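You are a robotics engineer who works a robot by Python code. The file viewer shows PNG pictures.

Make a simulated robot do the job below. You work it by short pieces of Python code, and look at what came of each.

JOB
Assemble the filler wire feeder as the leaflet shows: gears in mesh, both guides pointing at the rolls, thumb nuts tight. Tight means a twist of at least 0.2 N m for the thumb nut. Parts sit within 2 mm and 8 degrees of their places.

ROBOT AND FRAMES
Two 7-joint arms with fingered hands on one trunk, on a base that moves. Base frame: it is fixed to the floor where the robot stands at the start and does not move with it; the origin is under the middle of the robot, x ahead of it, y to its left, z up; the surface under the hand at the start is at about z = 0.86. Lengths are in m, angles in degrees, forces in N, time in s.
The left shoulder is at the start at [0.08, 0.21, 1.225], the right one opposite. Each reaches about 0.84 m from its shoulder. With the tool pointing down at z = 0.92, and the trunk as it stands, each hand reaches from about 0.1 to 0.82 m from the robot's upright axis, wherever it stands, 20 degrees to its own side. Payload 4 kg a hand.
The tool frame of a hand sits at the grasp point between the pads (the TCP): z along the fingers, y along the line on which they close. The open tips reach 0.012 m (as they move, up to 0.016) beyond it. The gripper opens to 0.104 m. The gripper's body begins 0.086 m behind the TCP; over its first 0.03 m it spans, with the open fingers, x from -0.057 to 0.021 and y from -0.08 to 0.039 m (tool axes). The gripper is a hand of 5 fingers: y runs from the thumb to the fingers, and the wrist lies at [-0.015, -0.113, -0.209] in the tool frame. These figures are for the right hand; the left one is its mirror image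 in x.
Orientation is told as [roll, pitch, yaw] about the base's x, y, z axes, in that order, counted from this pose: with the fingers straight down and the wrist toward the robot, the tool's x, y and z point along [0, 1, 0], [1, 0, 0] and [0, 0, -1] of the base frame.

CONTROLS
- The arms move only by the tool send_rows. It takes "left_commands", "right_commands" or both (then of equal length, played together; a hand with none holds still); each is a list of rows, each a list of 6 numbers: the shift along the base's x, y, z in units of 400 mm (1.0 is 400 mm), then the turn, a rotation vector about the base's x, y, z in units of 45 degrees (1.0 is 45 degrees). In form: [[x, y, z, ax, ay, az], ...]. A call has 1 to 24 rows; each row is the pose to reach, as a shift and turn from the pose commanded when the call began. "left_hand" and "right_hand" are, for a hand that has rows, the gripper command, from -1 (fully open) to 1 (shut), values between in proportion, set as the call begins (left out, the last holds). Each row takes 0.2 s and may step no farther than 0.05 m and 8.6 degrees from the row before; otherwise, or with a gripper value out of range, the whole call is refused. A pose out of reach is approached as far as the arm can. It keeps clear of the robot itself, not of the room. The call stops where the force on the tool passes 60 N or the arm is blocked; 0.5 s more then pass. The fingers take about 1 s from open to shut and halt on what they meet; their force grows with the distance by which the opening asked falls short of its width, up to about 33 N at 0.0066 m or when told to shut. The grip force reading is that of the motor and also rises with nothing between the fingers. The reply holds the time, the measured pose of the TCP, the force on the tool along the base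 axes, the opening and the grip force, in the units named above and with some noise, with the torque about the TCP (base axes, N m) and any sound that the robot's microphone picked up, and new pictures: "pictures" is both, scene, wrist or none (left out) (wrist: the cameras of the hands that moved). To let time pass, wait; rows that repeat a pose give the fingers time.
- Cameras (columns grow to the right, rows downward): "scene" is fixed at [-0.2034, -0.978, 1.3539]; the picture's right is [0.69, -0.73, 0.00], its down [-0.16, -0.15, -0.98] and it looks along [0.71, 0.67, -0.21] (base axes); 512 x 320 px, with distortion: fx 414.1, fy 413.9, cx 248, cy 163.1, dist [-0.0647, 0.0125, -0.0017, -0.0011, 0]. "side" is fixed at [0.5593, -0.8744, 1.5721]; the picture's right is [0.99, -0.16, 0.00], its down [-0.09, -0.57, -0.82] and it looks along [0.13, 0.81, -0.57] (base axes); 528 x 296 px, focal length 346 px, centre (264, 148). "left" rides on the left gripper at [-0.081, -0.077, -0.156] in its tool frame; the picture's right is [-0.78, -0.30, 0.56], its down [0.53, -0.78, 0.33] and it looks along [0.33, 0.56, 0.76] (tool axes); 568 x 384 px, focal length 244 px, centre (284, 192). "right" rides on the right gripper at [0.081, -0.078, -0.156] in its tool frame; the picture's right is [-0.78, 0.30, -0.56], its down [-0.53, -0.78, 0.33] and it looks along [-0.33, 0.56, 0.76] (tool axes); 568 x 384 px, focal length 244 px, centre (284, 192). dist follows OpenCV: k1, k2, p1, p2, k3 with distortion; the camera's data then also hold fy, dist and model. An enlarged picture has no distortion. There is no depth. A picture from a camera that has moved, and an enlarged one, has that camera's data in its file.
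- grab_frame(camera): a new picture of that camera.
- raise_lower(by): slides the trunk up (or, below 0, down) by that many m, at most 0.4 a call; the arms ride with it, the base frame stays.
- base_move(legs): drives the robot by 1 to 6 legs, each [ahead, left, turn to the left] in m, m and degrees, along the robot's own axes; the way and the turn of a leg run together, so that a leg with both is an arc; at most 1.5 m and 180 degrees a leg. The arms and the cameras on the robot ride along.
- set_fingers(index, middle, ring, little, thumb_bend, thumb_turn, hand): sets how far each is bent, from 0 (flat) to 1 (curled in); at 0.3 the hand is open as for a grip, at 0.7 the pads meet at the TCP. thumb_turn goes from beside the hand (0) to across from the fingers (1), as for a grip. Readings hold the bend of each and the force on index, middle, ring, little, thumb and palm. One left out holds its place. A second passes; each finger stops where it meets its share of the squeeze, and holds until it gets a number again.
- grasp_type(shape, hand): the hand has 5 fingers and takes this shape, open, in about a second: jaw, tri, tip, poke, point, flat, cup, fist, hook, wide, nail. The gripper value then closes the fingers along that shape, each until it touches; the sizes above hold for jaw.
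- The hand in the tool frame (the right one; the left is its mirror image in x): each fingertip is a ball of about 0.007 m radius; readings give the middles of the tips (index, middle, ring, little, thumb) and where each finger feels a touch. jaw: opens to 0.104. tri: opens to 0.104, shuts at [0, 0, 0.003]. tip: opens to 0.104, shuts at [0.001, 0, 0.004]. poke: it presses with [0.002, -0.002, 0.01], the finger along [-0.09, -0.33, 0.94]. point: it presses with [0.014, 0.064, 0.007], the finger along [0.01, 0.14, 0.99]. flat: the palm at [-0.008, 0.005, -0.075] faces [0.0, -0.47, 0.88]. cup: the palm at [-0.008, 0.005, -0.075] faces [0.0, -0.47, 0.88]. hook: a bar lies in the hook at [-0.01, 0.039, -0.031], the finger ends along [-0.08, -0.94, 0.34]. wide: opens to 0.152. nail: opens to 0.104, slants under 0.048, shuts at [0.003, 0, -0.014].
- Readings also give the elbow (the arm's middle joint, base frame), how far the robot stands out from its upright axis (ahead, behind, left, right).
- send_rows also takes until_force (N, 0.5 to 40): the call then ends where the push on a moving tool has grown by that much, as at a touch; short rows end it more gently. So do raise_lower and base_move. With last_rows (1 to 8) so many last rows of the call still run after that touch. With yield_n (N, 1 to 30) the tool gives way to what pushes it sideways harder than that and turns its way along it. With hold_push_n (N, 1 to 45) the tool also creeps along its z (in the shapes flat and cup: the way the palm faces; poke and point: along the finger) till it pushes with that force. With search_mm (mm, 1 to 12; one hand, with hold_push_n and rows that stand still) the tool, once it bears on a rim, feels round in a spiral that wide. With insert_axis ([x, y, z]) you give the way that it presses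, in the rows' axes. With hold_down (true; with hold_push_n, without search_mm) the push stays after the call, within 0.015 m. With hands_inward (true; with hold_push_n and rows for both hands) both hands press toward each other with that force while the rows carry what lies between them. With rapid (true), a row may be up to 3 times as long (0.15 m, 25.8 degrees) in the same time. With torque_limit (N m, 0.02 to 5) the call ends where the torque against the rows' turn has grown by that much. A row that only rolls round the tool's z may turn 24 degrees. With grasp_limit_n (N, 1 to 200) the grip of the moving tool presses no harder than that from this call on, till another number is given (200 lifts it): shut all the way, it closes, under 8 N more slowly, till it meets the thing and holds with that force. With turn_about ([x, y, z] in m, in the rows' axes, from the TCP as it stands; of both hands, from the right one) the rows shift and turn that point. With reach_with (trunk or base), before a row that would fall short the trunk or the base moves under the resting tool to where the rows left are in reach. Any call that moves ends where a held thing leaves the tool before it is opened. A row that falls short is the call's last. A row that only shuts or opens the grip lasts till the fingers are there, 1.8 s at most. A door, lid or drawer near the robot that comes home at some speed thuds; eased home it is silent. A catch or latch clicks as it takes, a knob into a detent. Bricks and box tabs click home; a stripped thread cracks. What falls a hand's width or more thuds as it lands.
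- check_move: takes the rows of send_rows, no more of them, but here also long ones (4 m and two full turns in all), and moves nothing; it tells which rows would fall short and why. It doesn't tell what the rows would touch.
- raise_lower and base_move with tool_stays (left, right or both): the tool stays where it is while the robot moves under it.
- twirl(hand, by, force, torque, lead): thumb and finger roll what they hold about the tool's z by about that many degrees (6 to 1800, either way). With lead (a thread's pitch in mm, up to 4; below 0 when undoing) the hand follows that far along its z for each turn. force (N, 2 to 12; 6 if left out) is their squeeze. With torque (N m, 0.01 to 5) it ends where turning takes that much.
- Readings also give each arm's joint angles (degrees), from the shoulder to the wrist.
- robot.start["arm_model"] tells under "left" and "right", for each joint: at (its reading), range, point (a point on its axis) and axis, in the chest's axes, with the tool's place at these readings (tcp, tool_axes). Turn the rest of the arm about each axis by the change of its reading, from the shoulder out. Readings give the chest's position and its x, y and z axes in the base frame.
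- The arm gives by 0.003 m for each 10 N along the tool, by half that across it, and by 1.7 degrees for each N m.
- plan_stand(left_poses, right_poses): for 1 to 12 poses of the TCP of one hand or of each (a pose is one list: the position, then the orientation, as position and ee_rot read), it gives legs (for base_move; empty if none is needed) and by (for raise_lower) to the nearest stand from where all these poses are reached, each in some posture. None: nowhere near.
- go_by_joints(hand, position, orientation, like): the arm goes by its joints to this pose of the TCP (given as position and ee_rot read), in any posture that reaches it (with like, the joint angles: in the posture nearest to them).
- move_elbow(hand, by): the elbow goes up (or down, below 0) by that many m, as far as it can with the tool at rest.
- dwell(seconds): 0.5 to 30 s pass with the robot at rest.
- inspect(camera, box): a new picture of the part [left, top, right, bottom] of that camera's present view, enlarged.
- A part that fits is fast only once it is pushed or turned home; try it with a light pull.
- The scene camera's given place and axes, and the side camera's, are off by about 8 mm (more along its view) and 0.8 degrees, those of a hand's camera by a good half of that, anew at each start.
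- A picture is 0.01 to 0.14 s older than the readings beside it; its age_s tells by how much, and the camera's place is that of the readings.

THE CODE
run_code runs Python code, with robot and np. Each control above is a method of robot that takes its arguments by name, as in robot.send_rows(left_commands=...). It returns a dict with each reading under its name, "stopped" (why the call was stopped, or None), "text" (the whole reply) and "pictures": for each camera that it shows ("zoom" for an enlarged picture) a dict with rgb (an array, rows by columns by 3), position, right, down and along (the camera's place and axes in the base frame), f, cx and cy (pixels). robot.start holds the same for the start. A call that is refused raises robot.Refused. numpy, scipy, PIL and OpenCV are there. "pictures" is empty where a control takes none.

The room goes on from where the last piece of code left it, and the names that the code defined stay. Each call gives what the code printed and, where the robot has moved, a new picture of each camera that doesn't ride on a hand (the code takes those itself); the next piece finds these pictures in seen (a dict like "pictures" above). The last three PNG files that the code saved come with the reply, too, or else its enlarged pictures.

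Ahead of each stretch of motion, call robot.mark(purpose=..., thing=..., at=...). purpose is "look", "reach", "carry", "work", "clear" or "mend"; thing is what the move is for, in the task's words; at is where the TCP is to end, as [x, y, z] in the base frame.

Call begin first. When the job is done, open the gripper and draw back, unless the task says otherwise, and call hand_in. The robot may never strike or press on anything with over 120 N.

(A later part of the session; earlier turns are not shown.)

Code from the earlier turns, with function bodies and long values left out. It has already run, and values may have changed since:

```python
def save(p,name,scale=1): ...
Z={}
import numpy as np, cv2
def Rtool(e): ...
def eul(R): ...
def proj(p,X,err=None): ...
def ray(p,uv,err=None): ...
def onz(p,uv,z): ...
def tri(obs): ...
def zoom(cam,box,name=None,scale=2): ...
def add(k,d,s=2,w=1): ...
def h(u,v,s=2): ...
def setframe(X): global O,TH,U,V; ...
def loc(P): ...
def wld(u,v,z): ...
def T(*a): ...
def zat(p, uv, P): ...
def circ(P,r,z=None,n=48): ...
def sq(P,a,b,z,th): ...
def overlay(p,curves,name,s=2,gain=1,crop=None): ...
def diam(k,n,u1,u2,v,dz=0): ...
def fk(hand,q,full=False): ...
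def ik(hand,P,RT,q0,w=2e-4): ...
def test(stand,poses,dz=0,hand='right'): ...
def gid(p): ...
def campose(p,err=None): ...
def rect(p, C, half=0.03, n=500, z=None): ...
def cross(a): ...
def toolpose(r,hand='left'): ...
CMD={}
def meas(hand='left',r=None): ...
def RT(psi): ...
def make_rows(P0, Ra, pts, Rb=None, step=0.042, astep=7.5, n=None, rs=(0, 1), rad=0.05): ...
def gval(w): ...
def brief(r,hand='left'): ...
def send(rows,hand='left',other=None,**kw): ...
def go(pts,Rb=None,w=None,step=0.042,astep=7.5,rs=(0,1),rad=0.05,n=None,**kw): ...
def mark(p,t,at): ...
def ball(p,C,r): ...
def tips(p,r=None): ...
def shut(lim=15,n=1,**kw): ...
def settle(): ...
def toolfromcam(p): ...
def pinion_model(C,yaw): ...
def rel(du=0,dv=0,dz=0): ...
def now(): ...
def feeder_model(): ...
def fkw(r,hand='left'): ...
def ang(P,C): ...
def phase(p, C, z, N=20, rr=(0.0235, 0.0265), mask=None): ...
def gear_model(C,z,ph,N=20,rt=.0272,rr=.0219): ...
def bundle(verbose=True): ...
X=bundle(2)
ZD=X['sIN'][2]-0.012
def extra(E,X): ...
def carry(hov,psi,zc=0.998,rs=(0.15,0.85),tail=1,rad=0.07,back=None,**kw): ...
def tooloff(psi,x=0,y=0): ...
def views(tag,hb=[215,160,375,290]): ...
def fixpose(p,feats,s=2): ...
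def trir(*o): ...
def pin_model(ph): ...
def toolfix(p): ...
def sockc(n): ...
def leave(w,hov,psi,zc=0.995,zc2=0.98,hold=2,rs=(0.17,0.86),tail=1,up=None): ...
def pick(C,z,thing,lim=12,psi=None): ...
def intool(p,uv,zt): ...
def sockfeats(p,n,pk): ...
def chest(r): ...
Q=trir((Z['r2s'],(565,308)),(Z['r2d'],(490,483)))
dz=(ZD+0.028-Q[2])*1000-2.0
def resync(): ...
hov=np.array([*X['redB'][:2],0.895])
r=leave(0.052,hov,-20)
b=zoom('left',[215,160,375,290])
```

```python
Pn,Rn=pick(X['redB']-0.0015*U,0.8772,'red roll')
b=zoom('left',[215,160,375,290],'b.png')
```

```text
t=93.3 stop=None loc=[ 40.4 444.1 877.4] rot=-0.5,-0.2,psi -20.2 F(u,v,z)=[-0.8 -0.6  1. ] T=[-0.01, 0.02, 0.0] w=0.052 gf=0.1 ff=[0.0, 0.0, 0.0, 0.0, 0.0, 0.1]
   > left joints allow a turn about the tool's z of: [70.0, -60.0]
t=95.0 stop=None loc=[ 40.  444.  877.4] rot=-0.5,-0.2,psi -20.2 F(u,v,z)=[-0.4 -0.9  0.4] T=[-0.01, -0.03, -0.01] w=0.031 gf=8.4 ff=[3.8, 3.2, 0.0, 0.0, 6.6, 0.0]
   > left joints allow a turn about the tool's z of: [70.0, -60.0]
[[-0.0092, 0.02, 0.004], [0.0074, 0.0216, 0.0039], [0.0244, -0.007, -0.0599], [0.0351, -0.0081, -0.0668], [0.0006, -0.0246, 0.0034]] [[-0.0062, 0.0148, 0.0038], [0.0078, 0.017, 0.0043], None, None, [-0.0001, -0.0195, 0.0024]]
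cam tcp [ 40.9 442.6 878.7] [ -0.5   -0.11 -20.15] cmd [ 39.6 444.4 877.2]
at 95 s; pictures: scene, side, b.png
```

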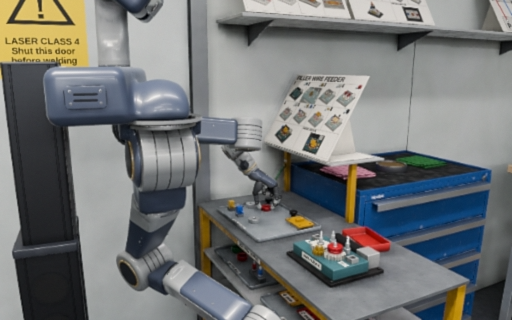

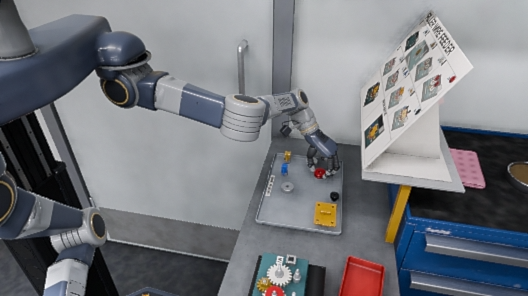

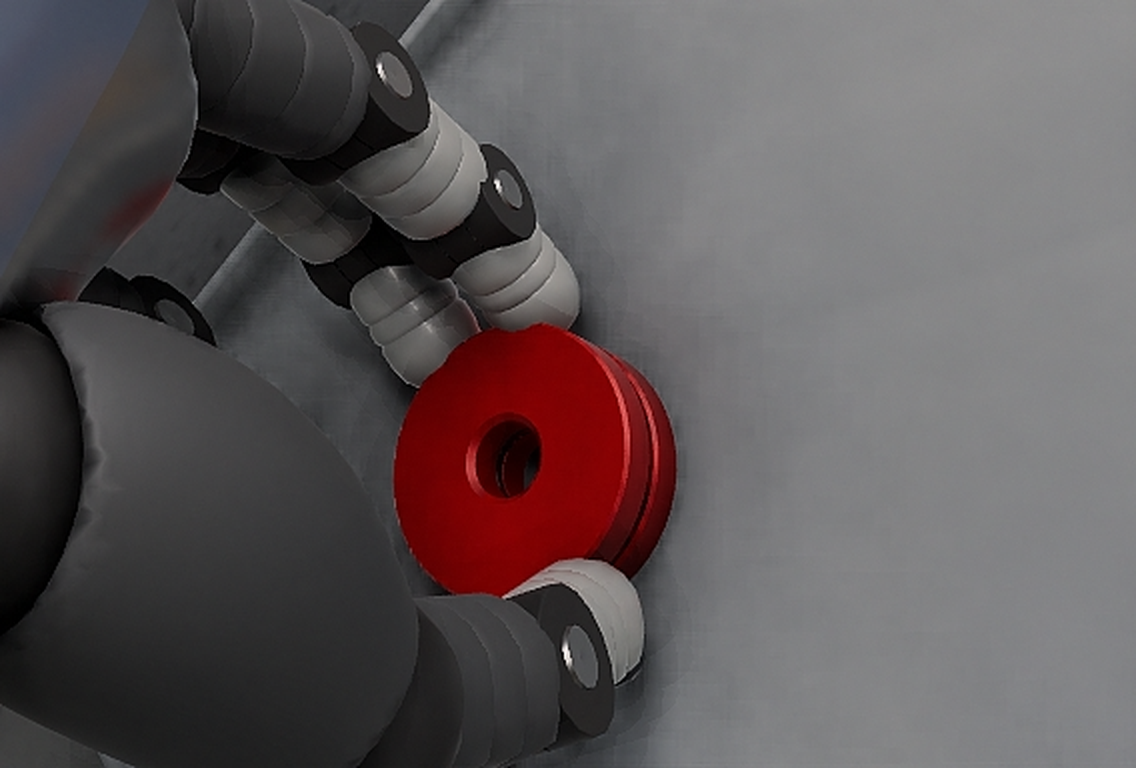

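```python
def soft_end(rows,drop=0.012,n=5):
    last=np.array(rows[-1]); f=1-(1-np.arange(1,n+1)/n)**2
    return rows+[list(map(float,last-np.array([0,0,drop*x/0.4,0,0,0]))) for x in f]
def carry(hov,psi,zc=0.998,rs=(0.15,0.9),rad=0.07,pre=None,**kw):
    P=CMD['left'][0]; up=np.array(hov)+[0,0,0.010]
    pts=([[P[0],P[1],zc]] if pre is None else pre)+[[hov[0],hov[1],max(zc,up[2]+0.015)],up]
    rows=soft_end(make_rows(*CMD['left'],pts,RT(psi),rs=rs,rad=rad,step=0.04,astep=8.3),0.010,5)
    if len(rows)>24:
        k=len(rows)-24; r=send(rows[:-5],**kw); d=np.array(rows[-6]); return send([list(map(float,np.array(x)-d)) for x in rows[-5:]])
    return send(rows,**kw)
Qt=intool(b,(504,456),0.0008); print(Qt*1000)
hov=np.array([*X['P1'][:2],0.9625])-tooloff(-48,Qt[0]*1e3,Qt[1]*1e3)
mark('carry','red roll',[*hov[:2],ZD+0.028])
r=carry(hov,-48); Pn,Rn=now(); print(r['left_fingertips'],r['left_joint angles']); chest(r)
views('r4')
```

```text
[ 0.8042 -1.803   0.8   ]
t=100.4 stop=None loc=[-18.9  27.8 962. ] rot=-0.2,0.1,psi -47.9 F(u,v,z)=[-0.  -0.5 -1.6] T=[-0.02, -0.01, 0.0] w=0.0287 gf=12.3 ff=[5.2, 5.8, 0.1, 0.0, 11.1, 0.1]
   > left joints allow a turn about the tool's z of: [120.0, -10.0]
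cam tcp [-19.   27.4 963.8] [ -0.23   0.08 -47.92] cmd [-19.1  28.1 962.5]
[[-0.0092, 0.0195, 0.0036], [0.0086, 0.0202, 0.0037], [0.0256, -0.0048, -0.0652], [0.037, -0.0045, -0.0687], [0.0006, -0.0246, 0.0034]] [-63.4, 92.0, 102.6, 92.3, -53.6, -69.5, -83.7]
chest [-532.5   61.1 1224.2] lean u,v mrad 1.8 -0.9
at 100 s; pictures: scene, side, a.png, b.png, c.png
```

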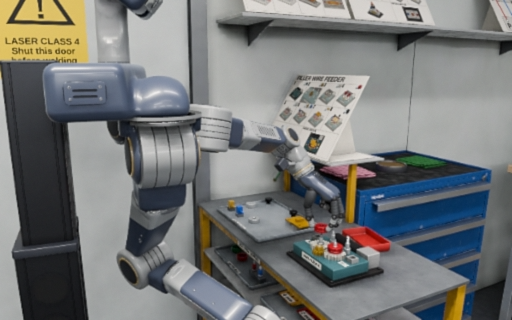

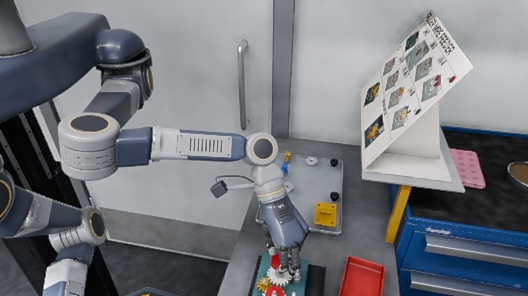

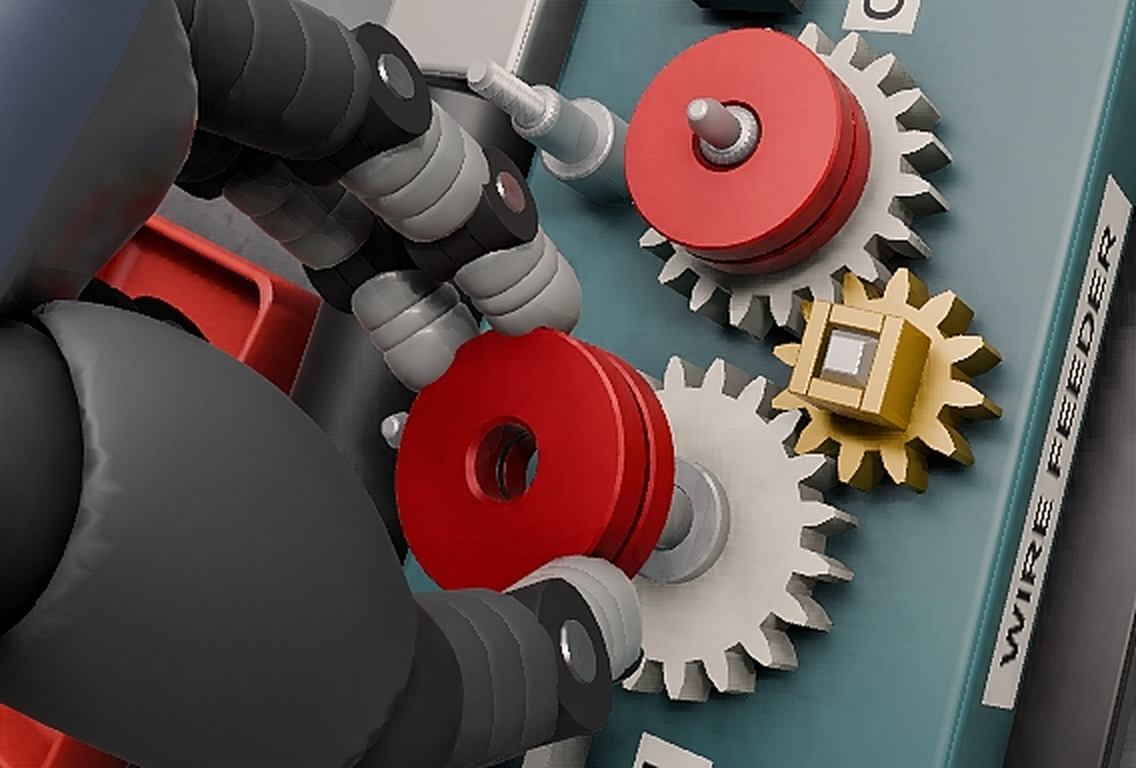

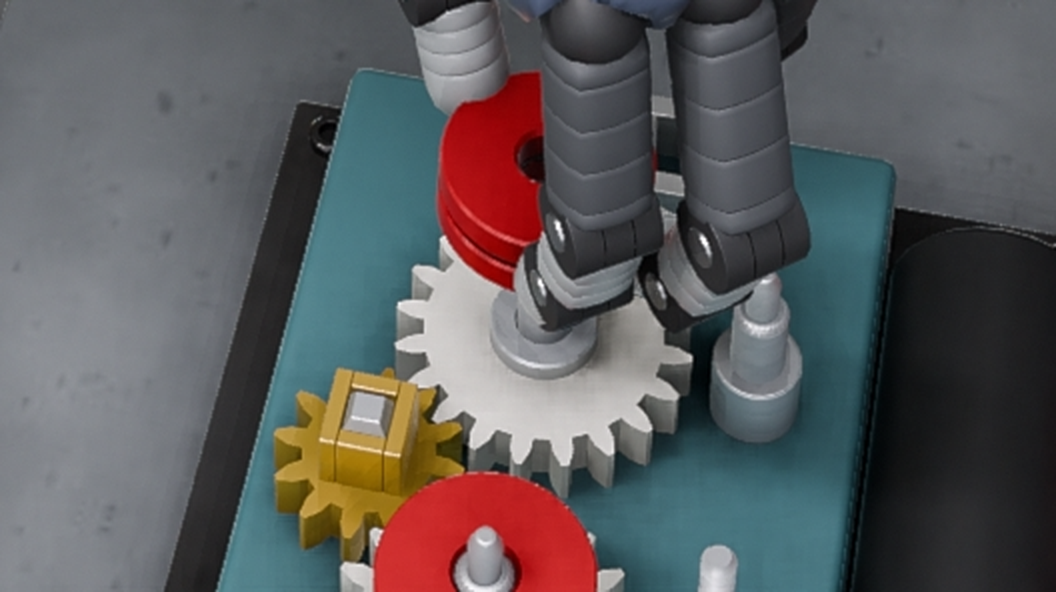

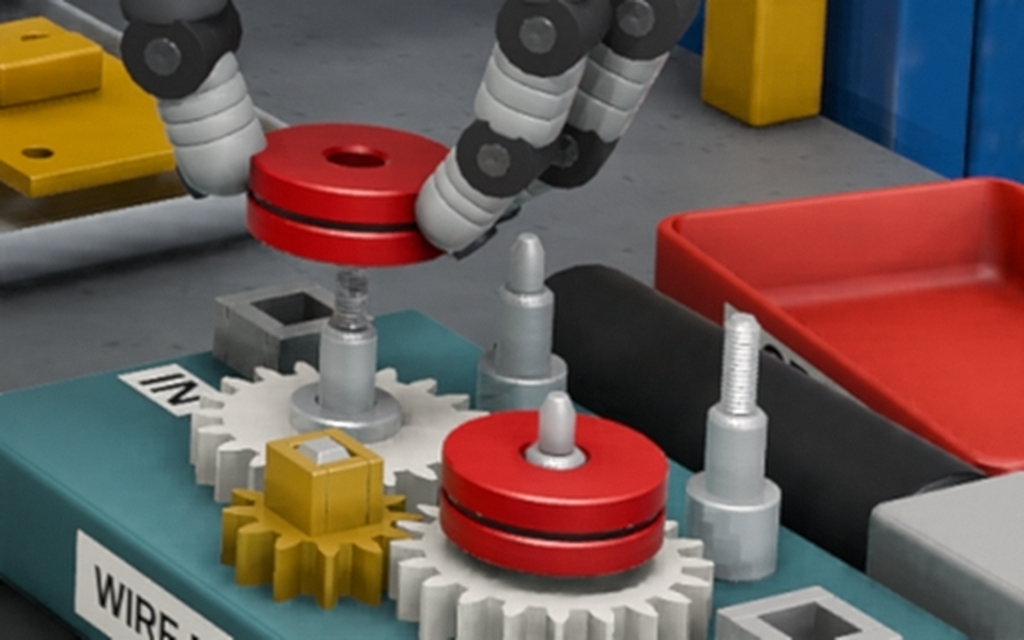

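```python
fixpose(Z['r4'],[('P4',(477,73)),('P3',(696,109)),('shaft',(843,353)),('P2',(390,426))])
Q=trir((Z['r4'],(502,461)),(Z['r4s'],(356,155)))
def lower(Q,name,ztop,k=0.9,over=2.0,F=4,dpsi=None):
    d=(loc(X[name] if isinstance(name,str) else name)-loc(Q))*1000; print('offset',d[:2])
    assert np.hypot(d[0],d[1])<2.5
    dz=(ztop-Q[2])*1000-over
    r=go([rel(k*d[0],k*d[1],-3),rel(k*d[0],k*d[1],dz)],step=0.005,rad=0.002,until_force=F); now(); return r
r=lower(Q,'P1',ZD+0.028); views('r5')
```

```text
pose fix [-1.7  0.3 -0.4] [0.01 0.07 0.04] res [-0.3 -1.1  0.2  0.3 -0.3  0.6  0.5  0.2]
tri [-19.3  30.1 960. ] [array([-0.9, -0.6]), array([-0.7,  0.4])]
offset [-0.343  -0.0869]
t=102.7 stop=None loc=[-18.9  28.8 928.4] rot=-0.1,0.0,psi -47.9 F(u,v,z)=[0.1 0.  2.4] T=[0.02, -0.02, 0.0] w=0.0287 gf=11.8 ff=[5.3, 6.5, 0.1, 0.0, 11.5, 0.1]
   > left joints allow a turn about the tool's z of: [130.0, -20.0]
cam tcp [-19.5  29.1 928.4] [ -0.14  -0.   -47.86] cmd [-19.4  28.  927.2]
at 103 s; pictures: scene, side, a.png, b.png, c.png
```

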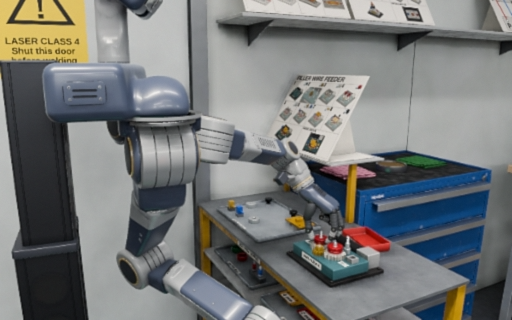

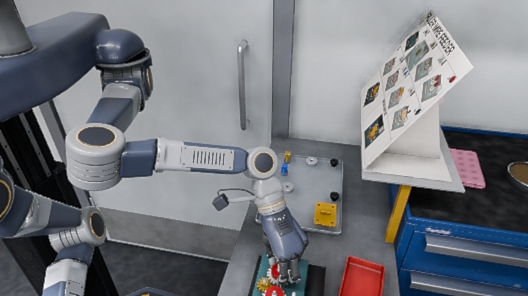

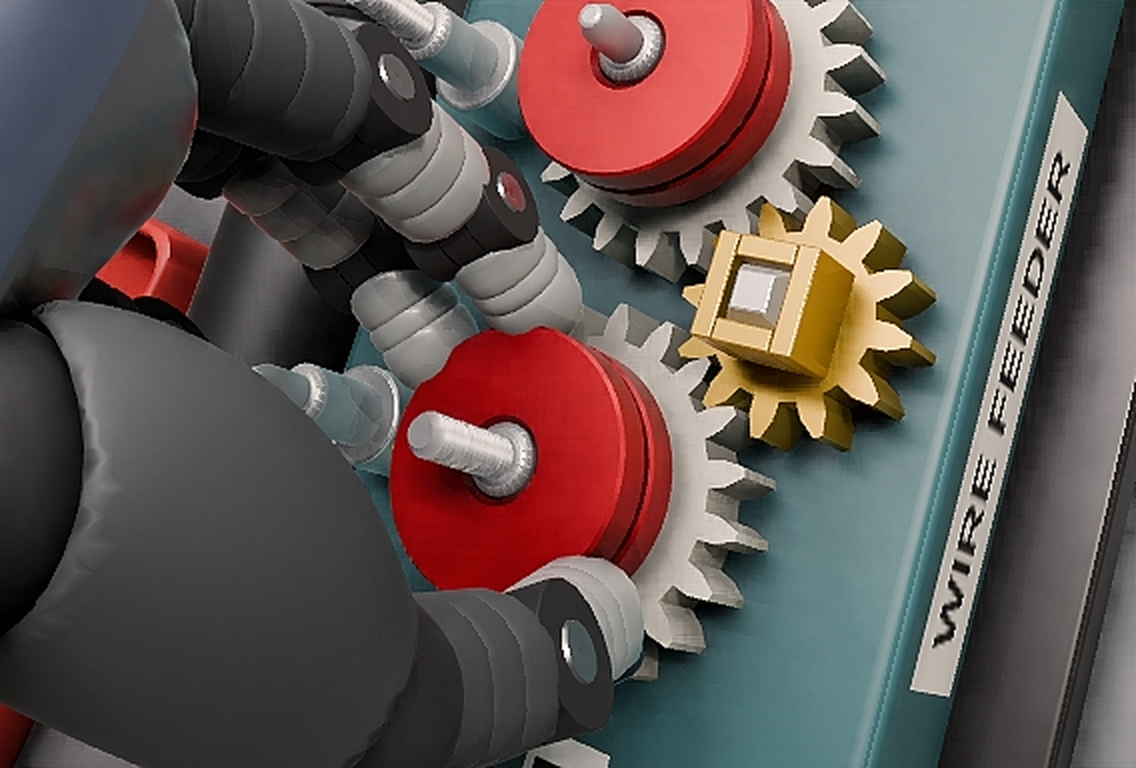

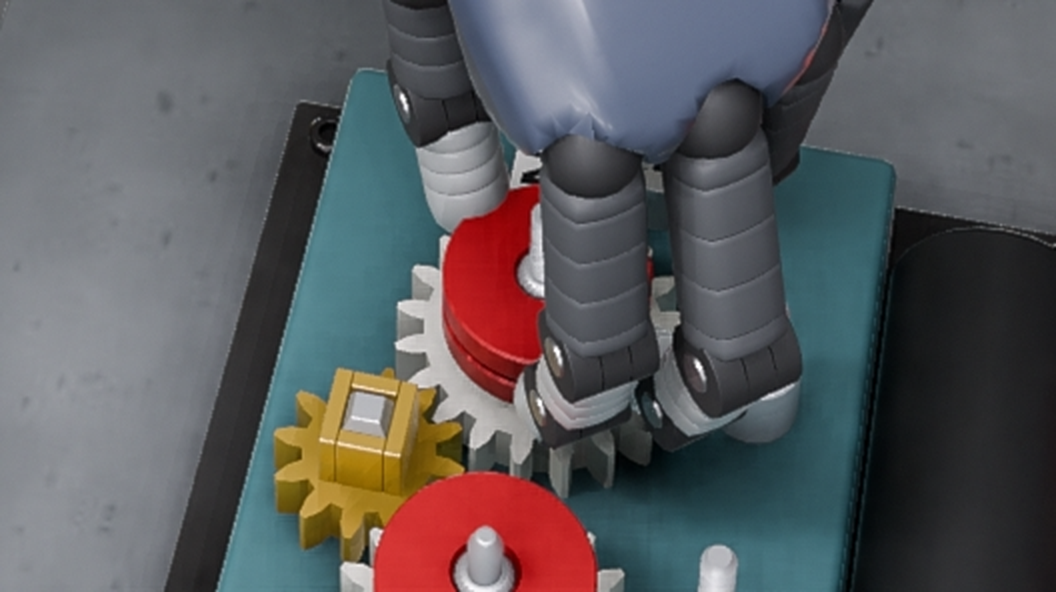

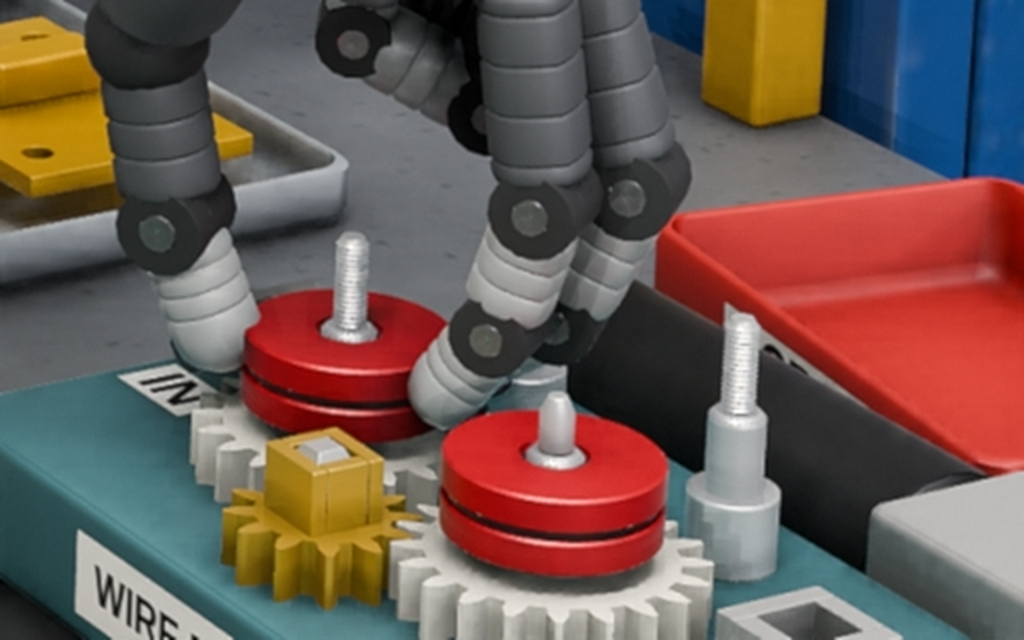

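```python
print('box',loc(tri([(Z['sc2'],h(676,268)),(Z['l1_base'],h(545,118))]))*1000, ZD)
def leave(w,hov,psi,zc=0.995,zc2=0.975,hold=2,rs=(0.17,0.9),w2=None):
    P=CMD['left'][0]; up=np.array(hov)+[0,0,0.010]
    rows=[[0.]*6]*hold+soft_end(make_rows(*CMD['left'],[[P[0],P[1],zc],[hov[0],hov[1],zc2],up],RT(psi),rs=rs,rad=0.055,astep=8.3,step=0.045),0.010,4)
    if len(rows)>24:
        r=send(rows[:-4],left_hand=gval(w)); d=np.array(rows[-5]); return send([list(map(float,np.array(x)-d)) for x in rows[-4:]])
    return send(rows,left_hand=gval(w))
hov=np.array([*X['greyA'][:2],0.897])
mark('reach','grey roll',hov)
r=leave(0.050,hov,-32); Pn,Rn=now(); print(r['left_fingertips'],r['left_joint angles'],loc(r['left_elbow'])); chest(r)
b=zoom('left',[215,160,375,290]); overlay(b,tips(b)+[X['greyA']],'a.png')
zoom('scene',[297,222,367,265],'c.png');
```

```text
box [ 41.4955 -41.7739 909.8295] 0.8987462512735782
t=107.8 stop=None loc=[-50.6 357.1 896.4] rot=-0.2,0.0,psi -32.1 F(u,v,z)=[-0.4  0.3 -0.6] T=[0.0, 0.01, 0.02] w=0.05 gf=0.0 ff=[0.1, 0.0, 0.0, 0.0, 0.0, 0.0]
   > left joints allow a turn about the tool's z of: [90.0, -80.0]
cam tcp [-50.8 359.  897.3] [ -0.32  -0.06 -32.11] cmd [-50.8 356.6 897. ]
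[[-0.0088, 0.0322, 0.0032], [0.0076, 0.0327, 0.0035], [0.0252, -0.0067, -0.0565], [0.0359, -0.0093, -0.0621], [0.0, -0.0324, 0.0029]] [-16.6, 83.0, 108.4, 98.2, -46.3, -89.4, -117.8] [-0.1691  0.1481  1.1918]
chest [-533.1   62.  1221.5] lean u,v mrad 2.0 0.0
at 108 s; pictures: scene, side, a.png, c.png
```

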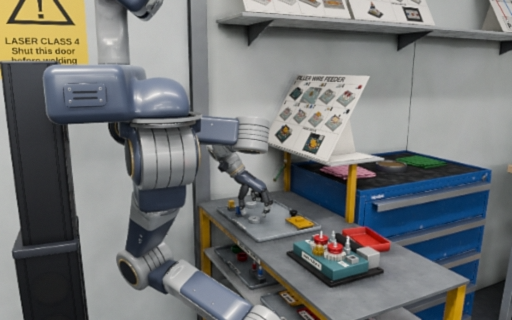

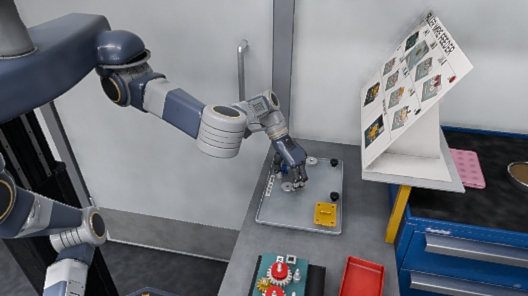

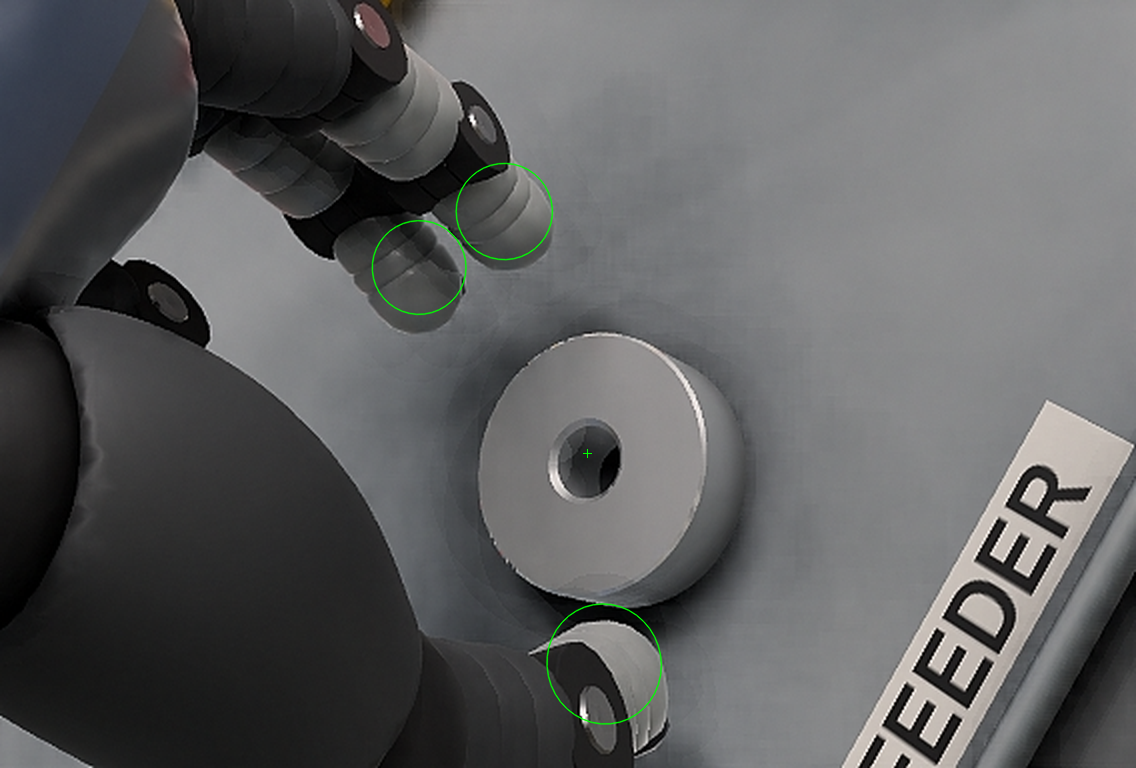

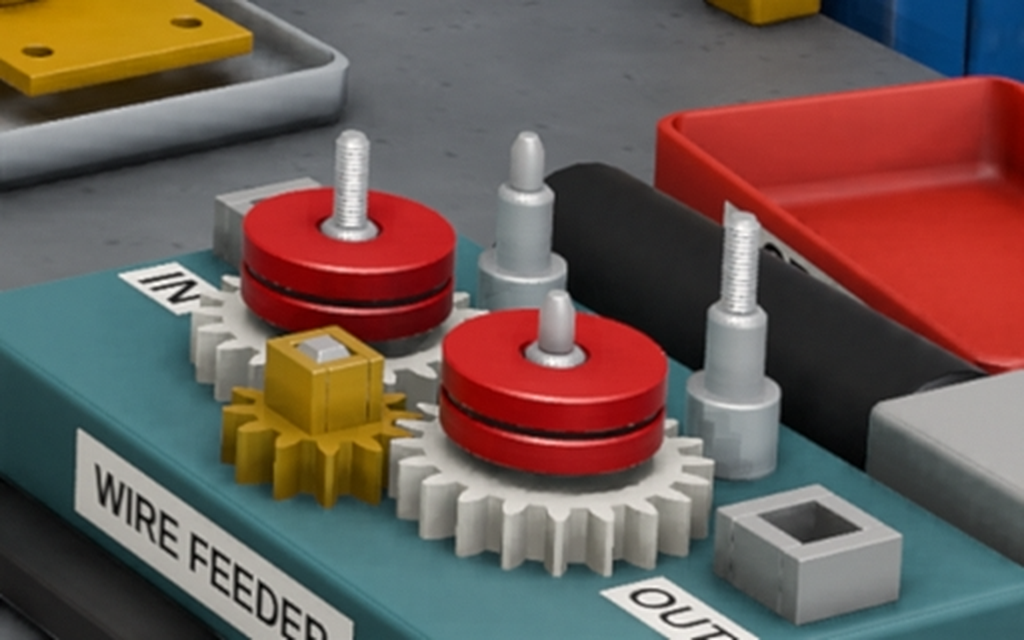

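```python
Pn,Rn=pick(X['greyA']-0.001*V,0.8772,'grey roll')
b=zoom('left',[215,160,375,290],'b.png')
def chk(hov,psi,zc=0.998,extra=None):
    P=CMD['left'][0]
    rows=make_rows(*CMD['left'],[[P[0],P[1],zc],[hov[0],hov[1],zc],hov],RT(psi),rs=(0.15,0.9),rad=0.07,step=0.04,astep=8.3)
    print(len(rows),robot.check_move(left_commands=rows[:24])['text'].split('\n')[0])
chk(np.array([*X['P4'][:2],0.927]),-60)
```

```text
t=109.3 stop=None loc=[-50.3 356.2 877. ] rot=-0.2,0.0,psi -32.1 F(u,v,z)=[ 0.4  0.4 -0.3] T=[0.03, 0.03, 0.01] w=0.05 gf=0.0 ff=[0.0, 0.1, 0.1, 0.0, 0.0, 0.1]
   > left joints allow a turn about the tool's z of: [90.0, -90.0]
t=110.8 stop=None loc=[-50.3 356.2 876.9] rot=-0.2,0.0,psi -32.1 F(u,v,z)=[ 0.2 -1.2  0.2] T=[0.02, 0.0, -0.04] w=0.0314 gf=8.7 ff=[5.7, 5.2, 0.0, 0.0, 10.4, 0.0]
   > left joints allow a turn about the tool's z of: [90.0, -90.0]
[[-0.0088, 0.0212, 0.0036], [0.0094, 0.023, 0.0041], [0.0243, -0.0071, -0.06], [0.0356, -0.008, -0.0655], [0.0006, -0.024, 0.0026]] [[-0.0084, 0.0161, 0.0039], [0.0067, 0.0167, 0.0039], None, None, [0.0023, -0.0188, 0.0035]]
cam tcp [-49.7 357.  878. ] [ -0.31   0.03 -32.01] cmd [-50.8 355.6 877.2]
16 every row is in reach
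at 111 s; pictures: scene, side, b.png
```

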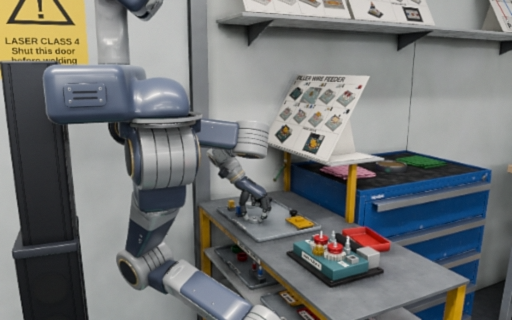

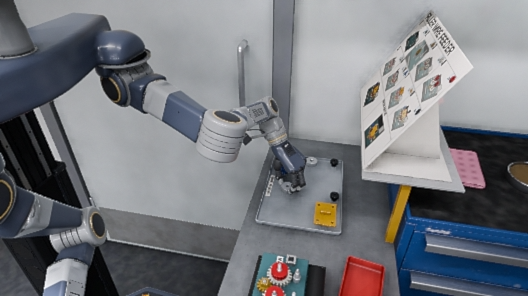

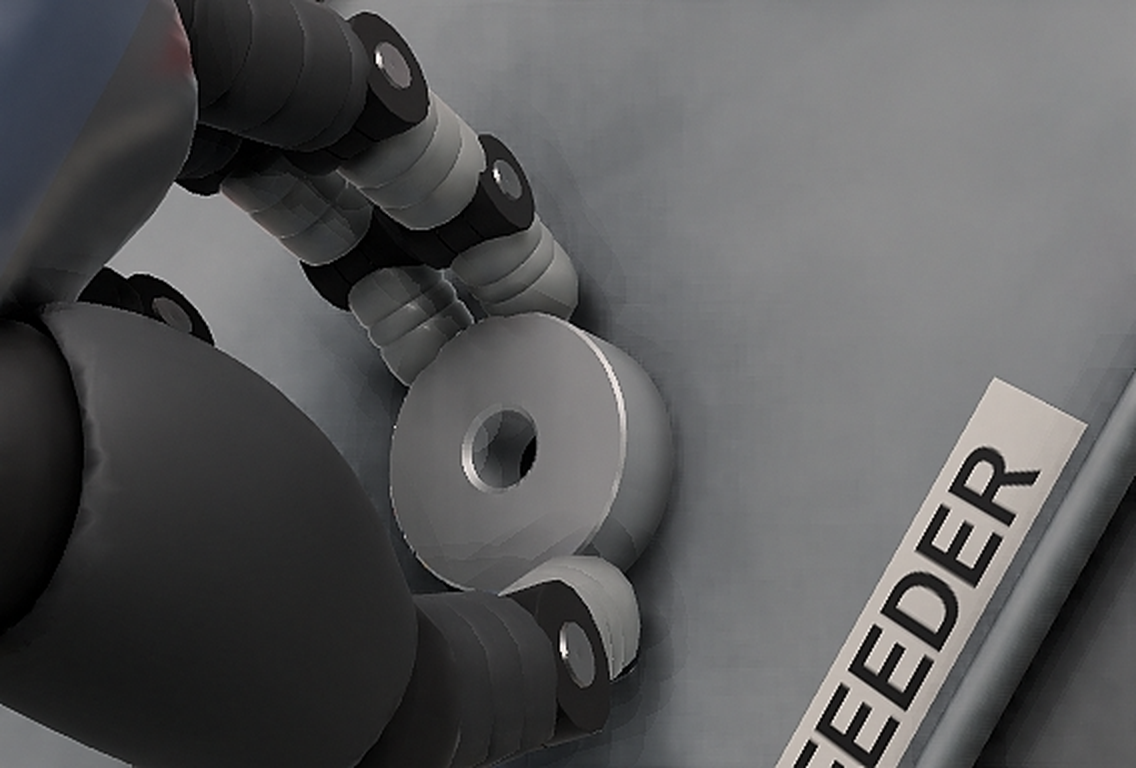

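```python
Qt=intool(b,(499,448),0.0008); print(Qt*1000)
hov=np.array([*X['P4'][:2],0.9635])-tooloff(-60,Qt[0]*1e3,Qt[1]*1e3)
mark('carry','grey roll',[*hov[:2],ZD+0.028])
r=carry(hov,-60); Pn,Rn=now(); print(r['left_fingertips'],r['left_joint angles']); chest(r)
views('y1')
```

```text
[ 1.1318 -0.4168  0.8   ]
t=115.8 stop=None loc=[ 16.6 -30.6 964.3] rot=0.0,0.1,psi -59.9 F(u,v,z)=[-0.5  0.2 -0.6] T=[0.0, 0.01, -0.03] w=0.0294 gf=11.5 ff=[5.9, 6.1, 0.1, 0.1, 11.3, 0.0]
   > left joints allow a turn about the tool's z of: [70.0, -140.0]
cam tcp [ 18.2 -31.1 963.8] [ -0.05  -0.1  -59.84] cmd [ 18.7 -30.9 963.5]
[[-0.0087, 0.0192, 0.0033], [0.0093, 0.0216, 0.0044], [0.0245, -0.0036, -0.0646], [0.0371, -0.0056, -0.0696], [0.002, -0.0257, 0.0029]] [-57.2, 89.9, 99.9, 73.3, -55.7, -71.5, -81.2]
chest [-533.2   61.2 1221.5] lean u,v mrad 2.1 -0.9
at 116 s; pictures: scene, side, a.png, b.png, c.png
```

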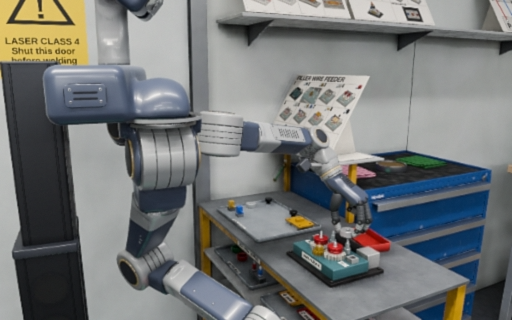

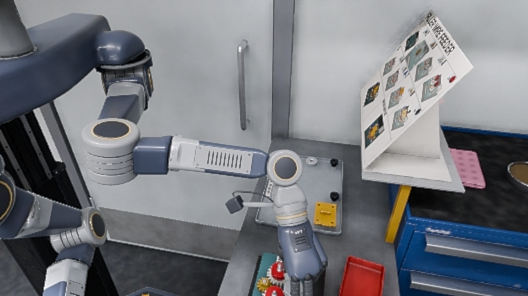

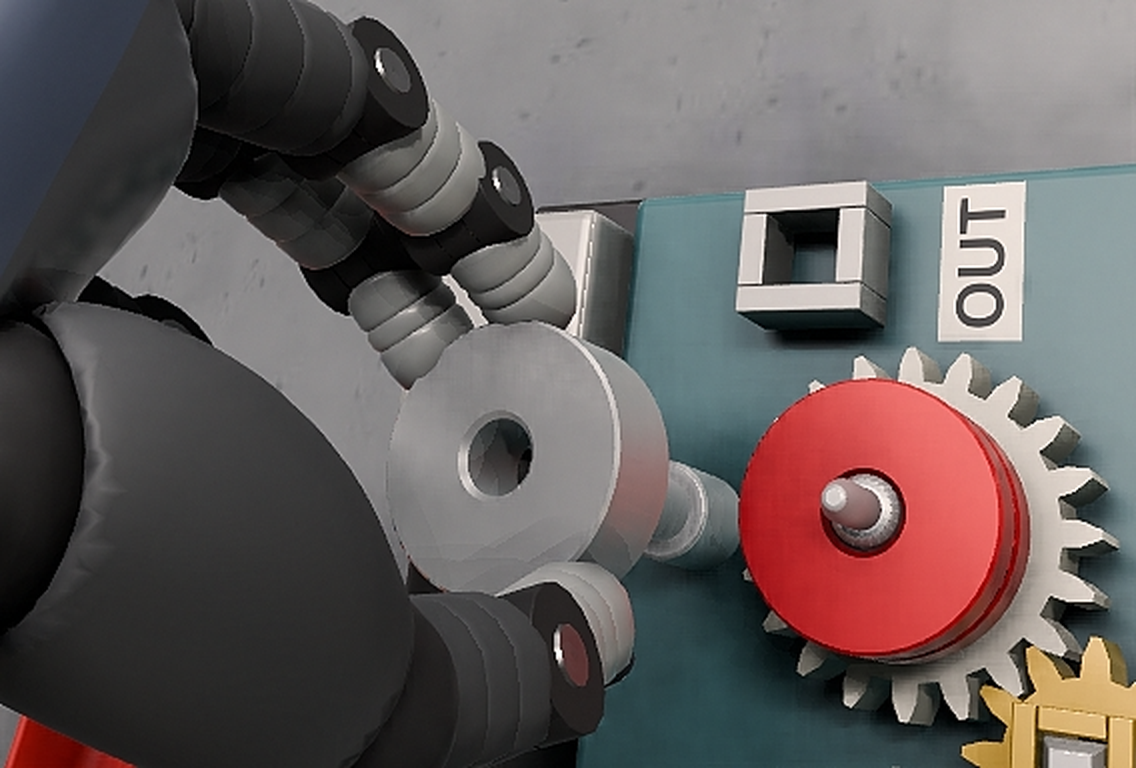

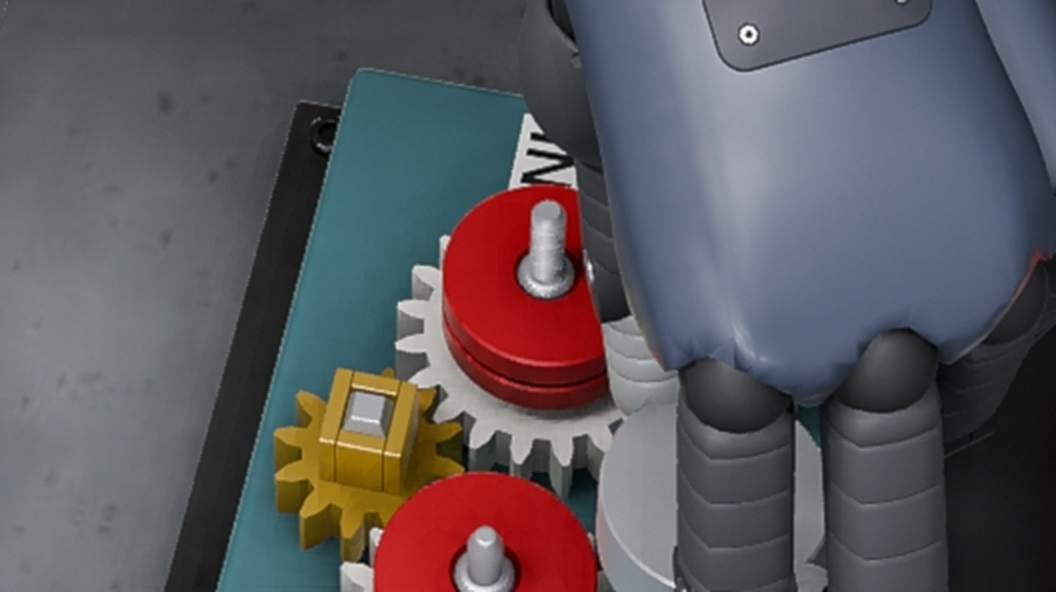

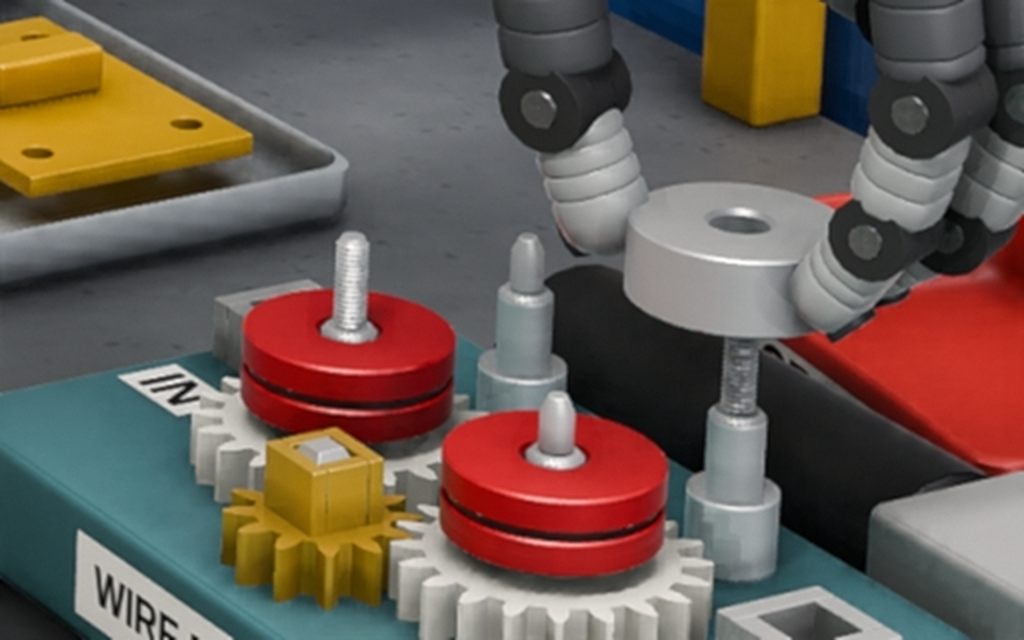

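```python
fixpose(Z['y1'],[('P3',(832,496))]+sockfeats(Z['y1'],'sOUT',[(746,190),(867,181),(860,307),(737,311)]))
Q=trir((Z['y1'],(496,455)),(Z['y1s'],(738,220))); print(loc(X['P4'])*1000)
cur=[circ(Q,.018),circ(Q,.019,Q[2]-.013),circ(Q,.006)]+feeder_model()
overlay(Z['y1'],cur,'a.png'); overlay(Z['y1s'],cur,'c.png')
```

```text
pose fix [-2.1  0.2  1.4] [-0.01 -0.02 -0.02] res [ 0.7 -0.5 -0.6 -0.8  0.8 -1.   0.5  1.4 -1.5  0.9]
tri [ 18.3 -29.2 962.8] [array([0.3, 0.1]), array([ 0.2, -0.1])]
[ 19.4643 -29.9865 945.2752]
at 116 s; pictures: a.png, c.png
```

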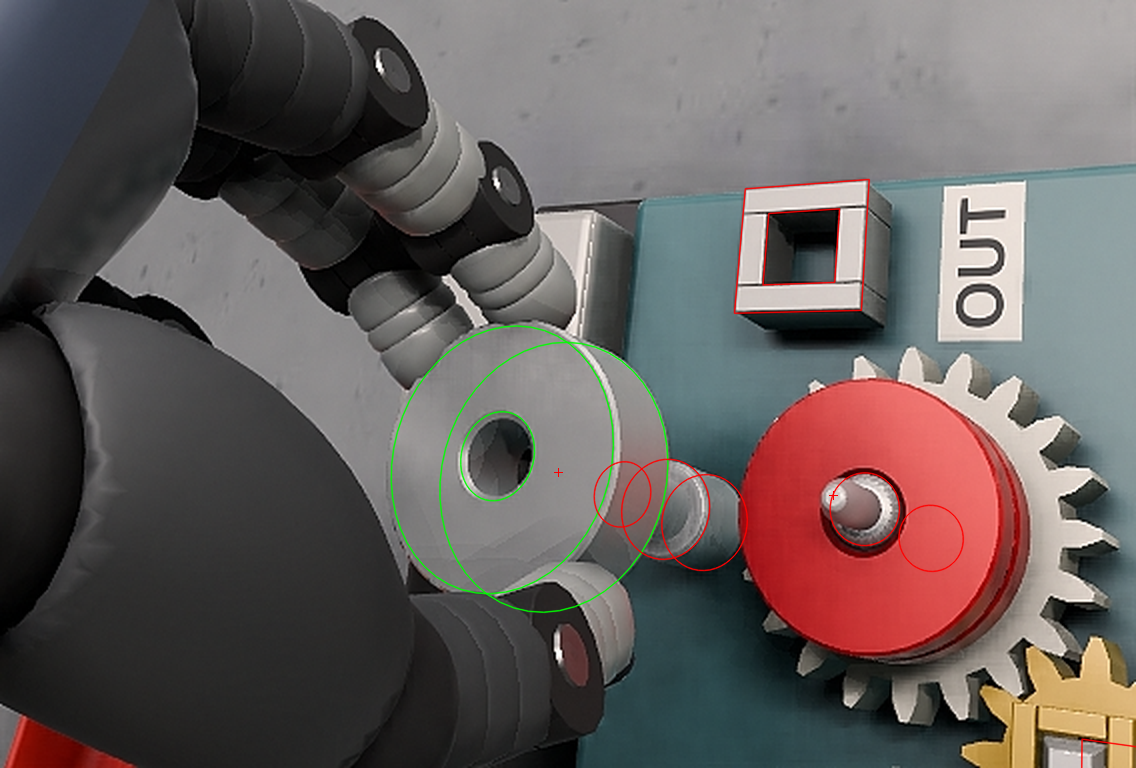

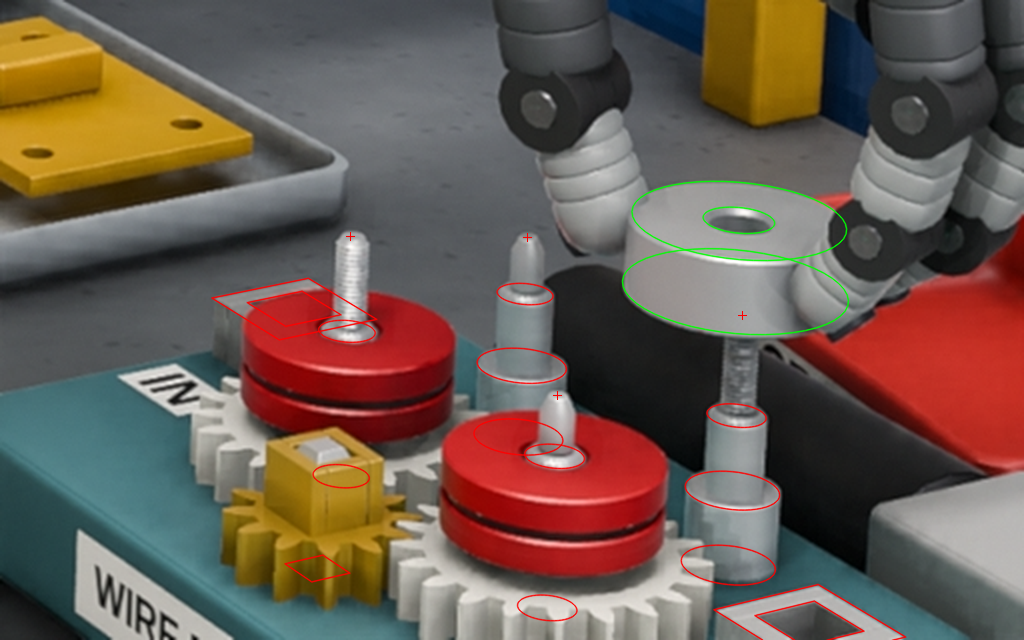

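```python
r=lower(Q,'P4',ZD+0.028); views('y2')
```

```text
offset [ 1.1509 -0.8313]
t=117.8 stop=stopped in row 8 (left hand): the force on the tool changed by as much as was asked; the commanded pose now lies on the row's line, as far along as the tool got loc=[ 20.9 -33.5 942.1] rot=0.0,0.1,psi -59.9 F(u,v,z)=[ 0.2 -0.8  0.1] T=[0.0, 0.01, -0.01] w=0.0302 gf=11.8 ff=[6.0, 5.4, 0.0, 0.1, 10.7, 0.0]
   > left joints allow a turn about the tool's z of: [70.0, -140.0]
   > stopped in row 8 (left hand): the force on the tool changed by as much as was asked; the commanded pose now lies on the row's line, as far along as the tool got
cam tcp [ 22.1 -31.6 942.7] [ -0.16   0.08 -59.76] cmd [ 20.9 -33.5 942.1]
at 118 s; pictures: scene, side, a.png, b.png, c.png
```

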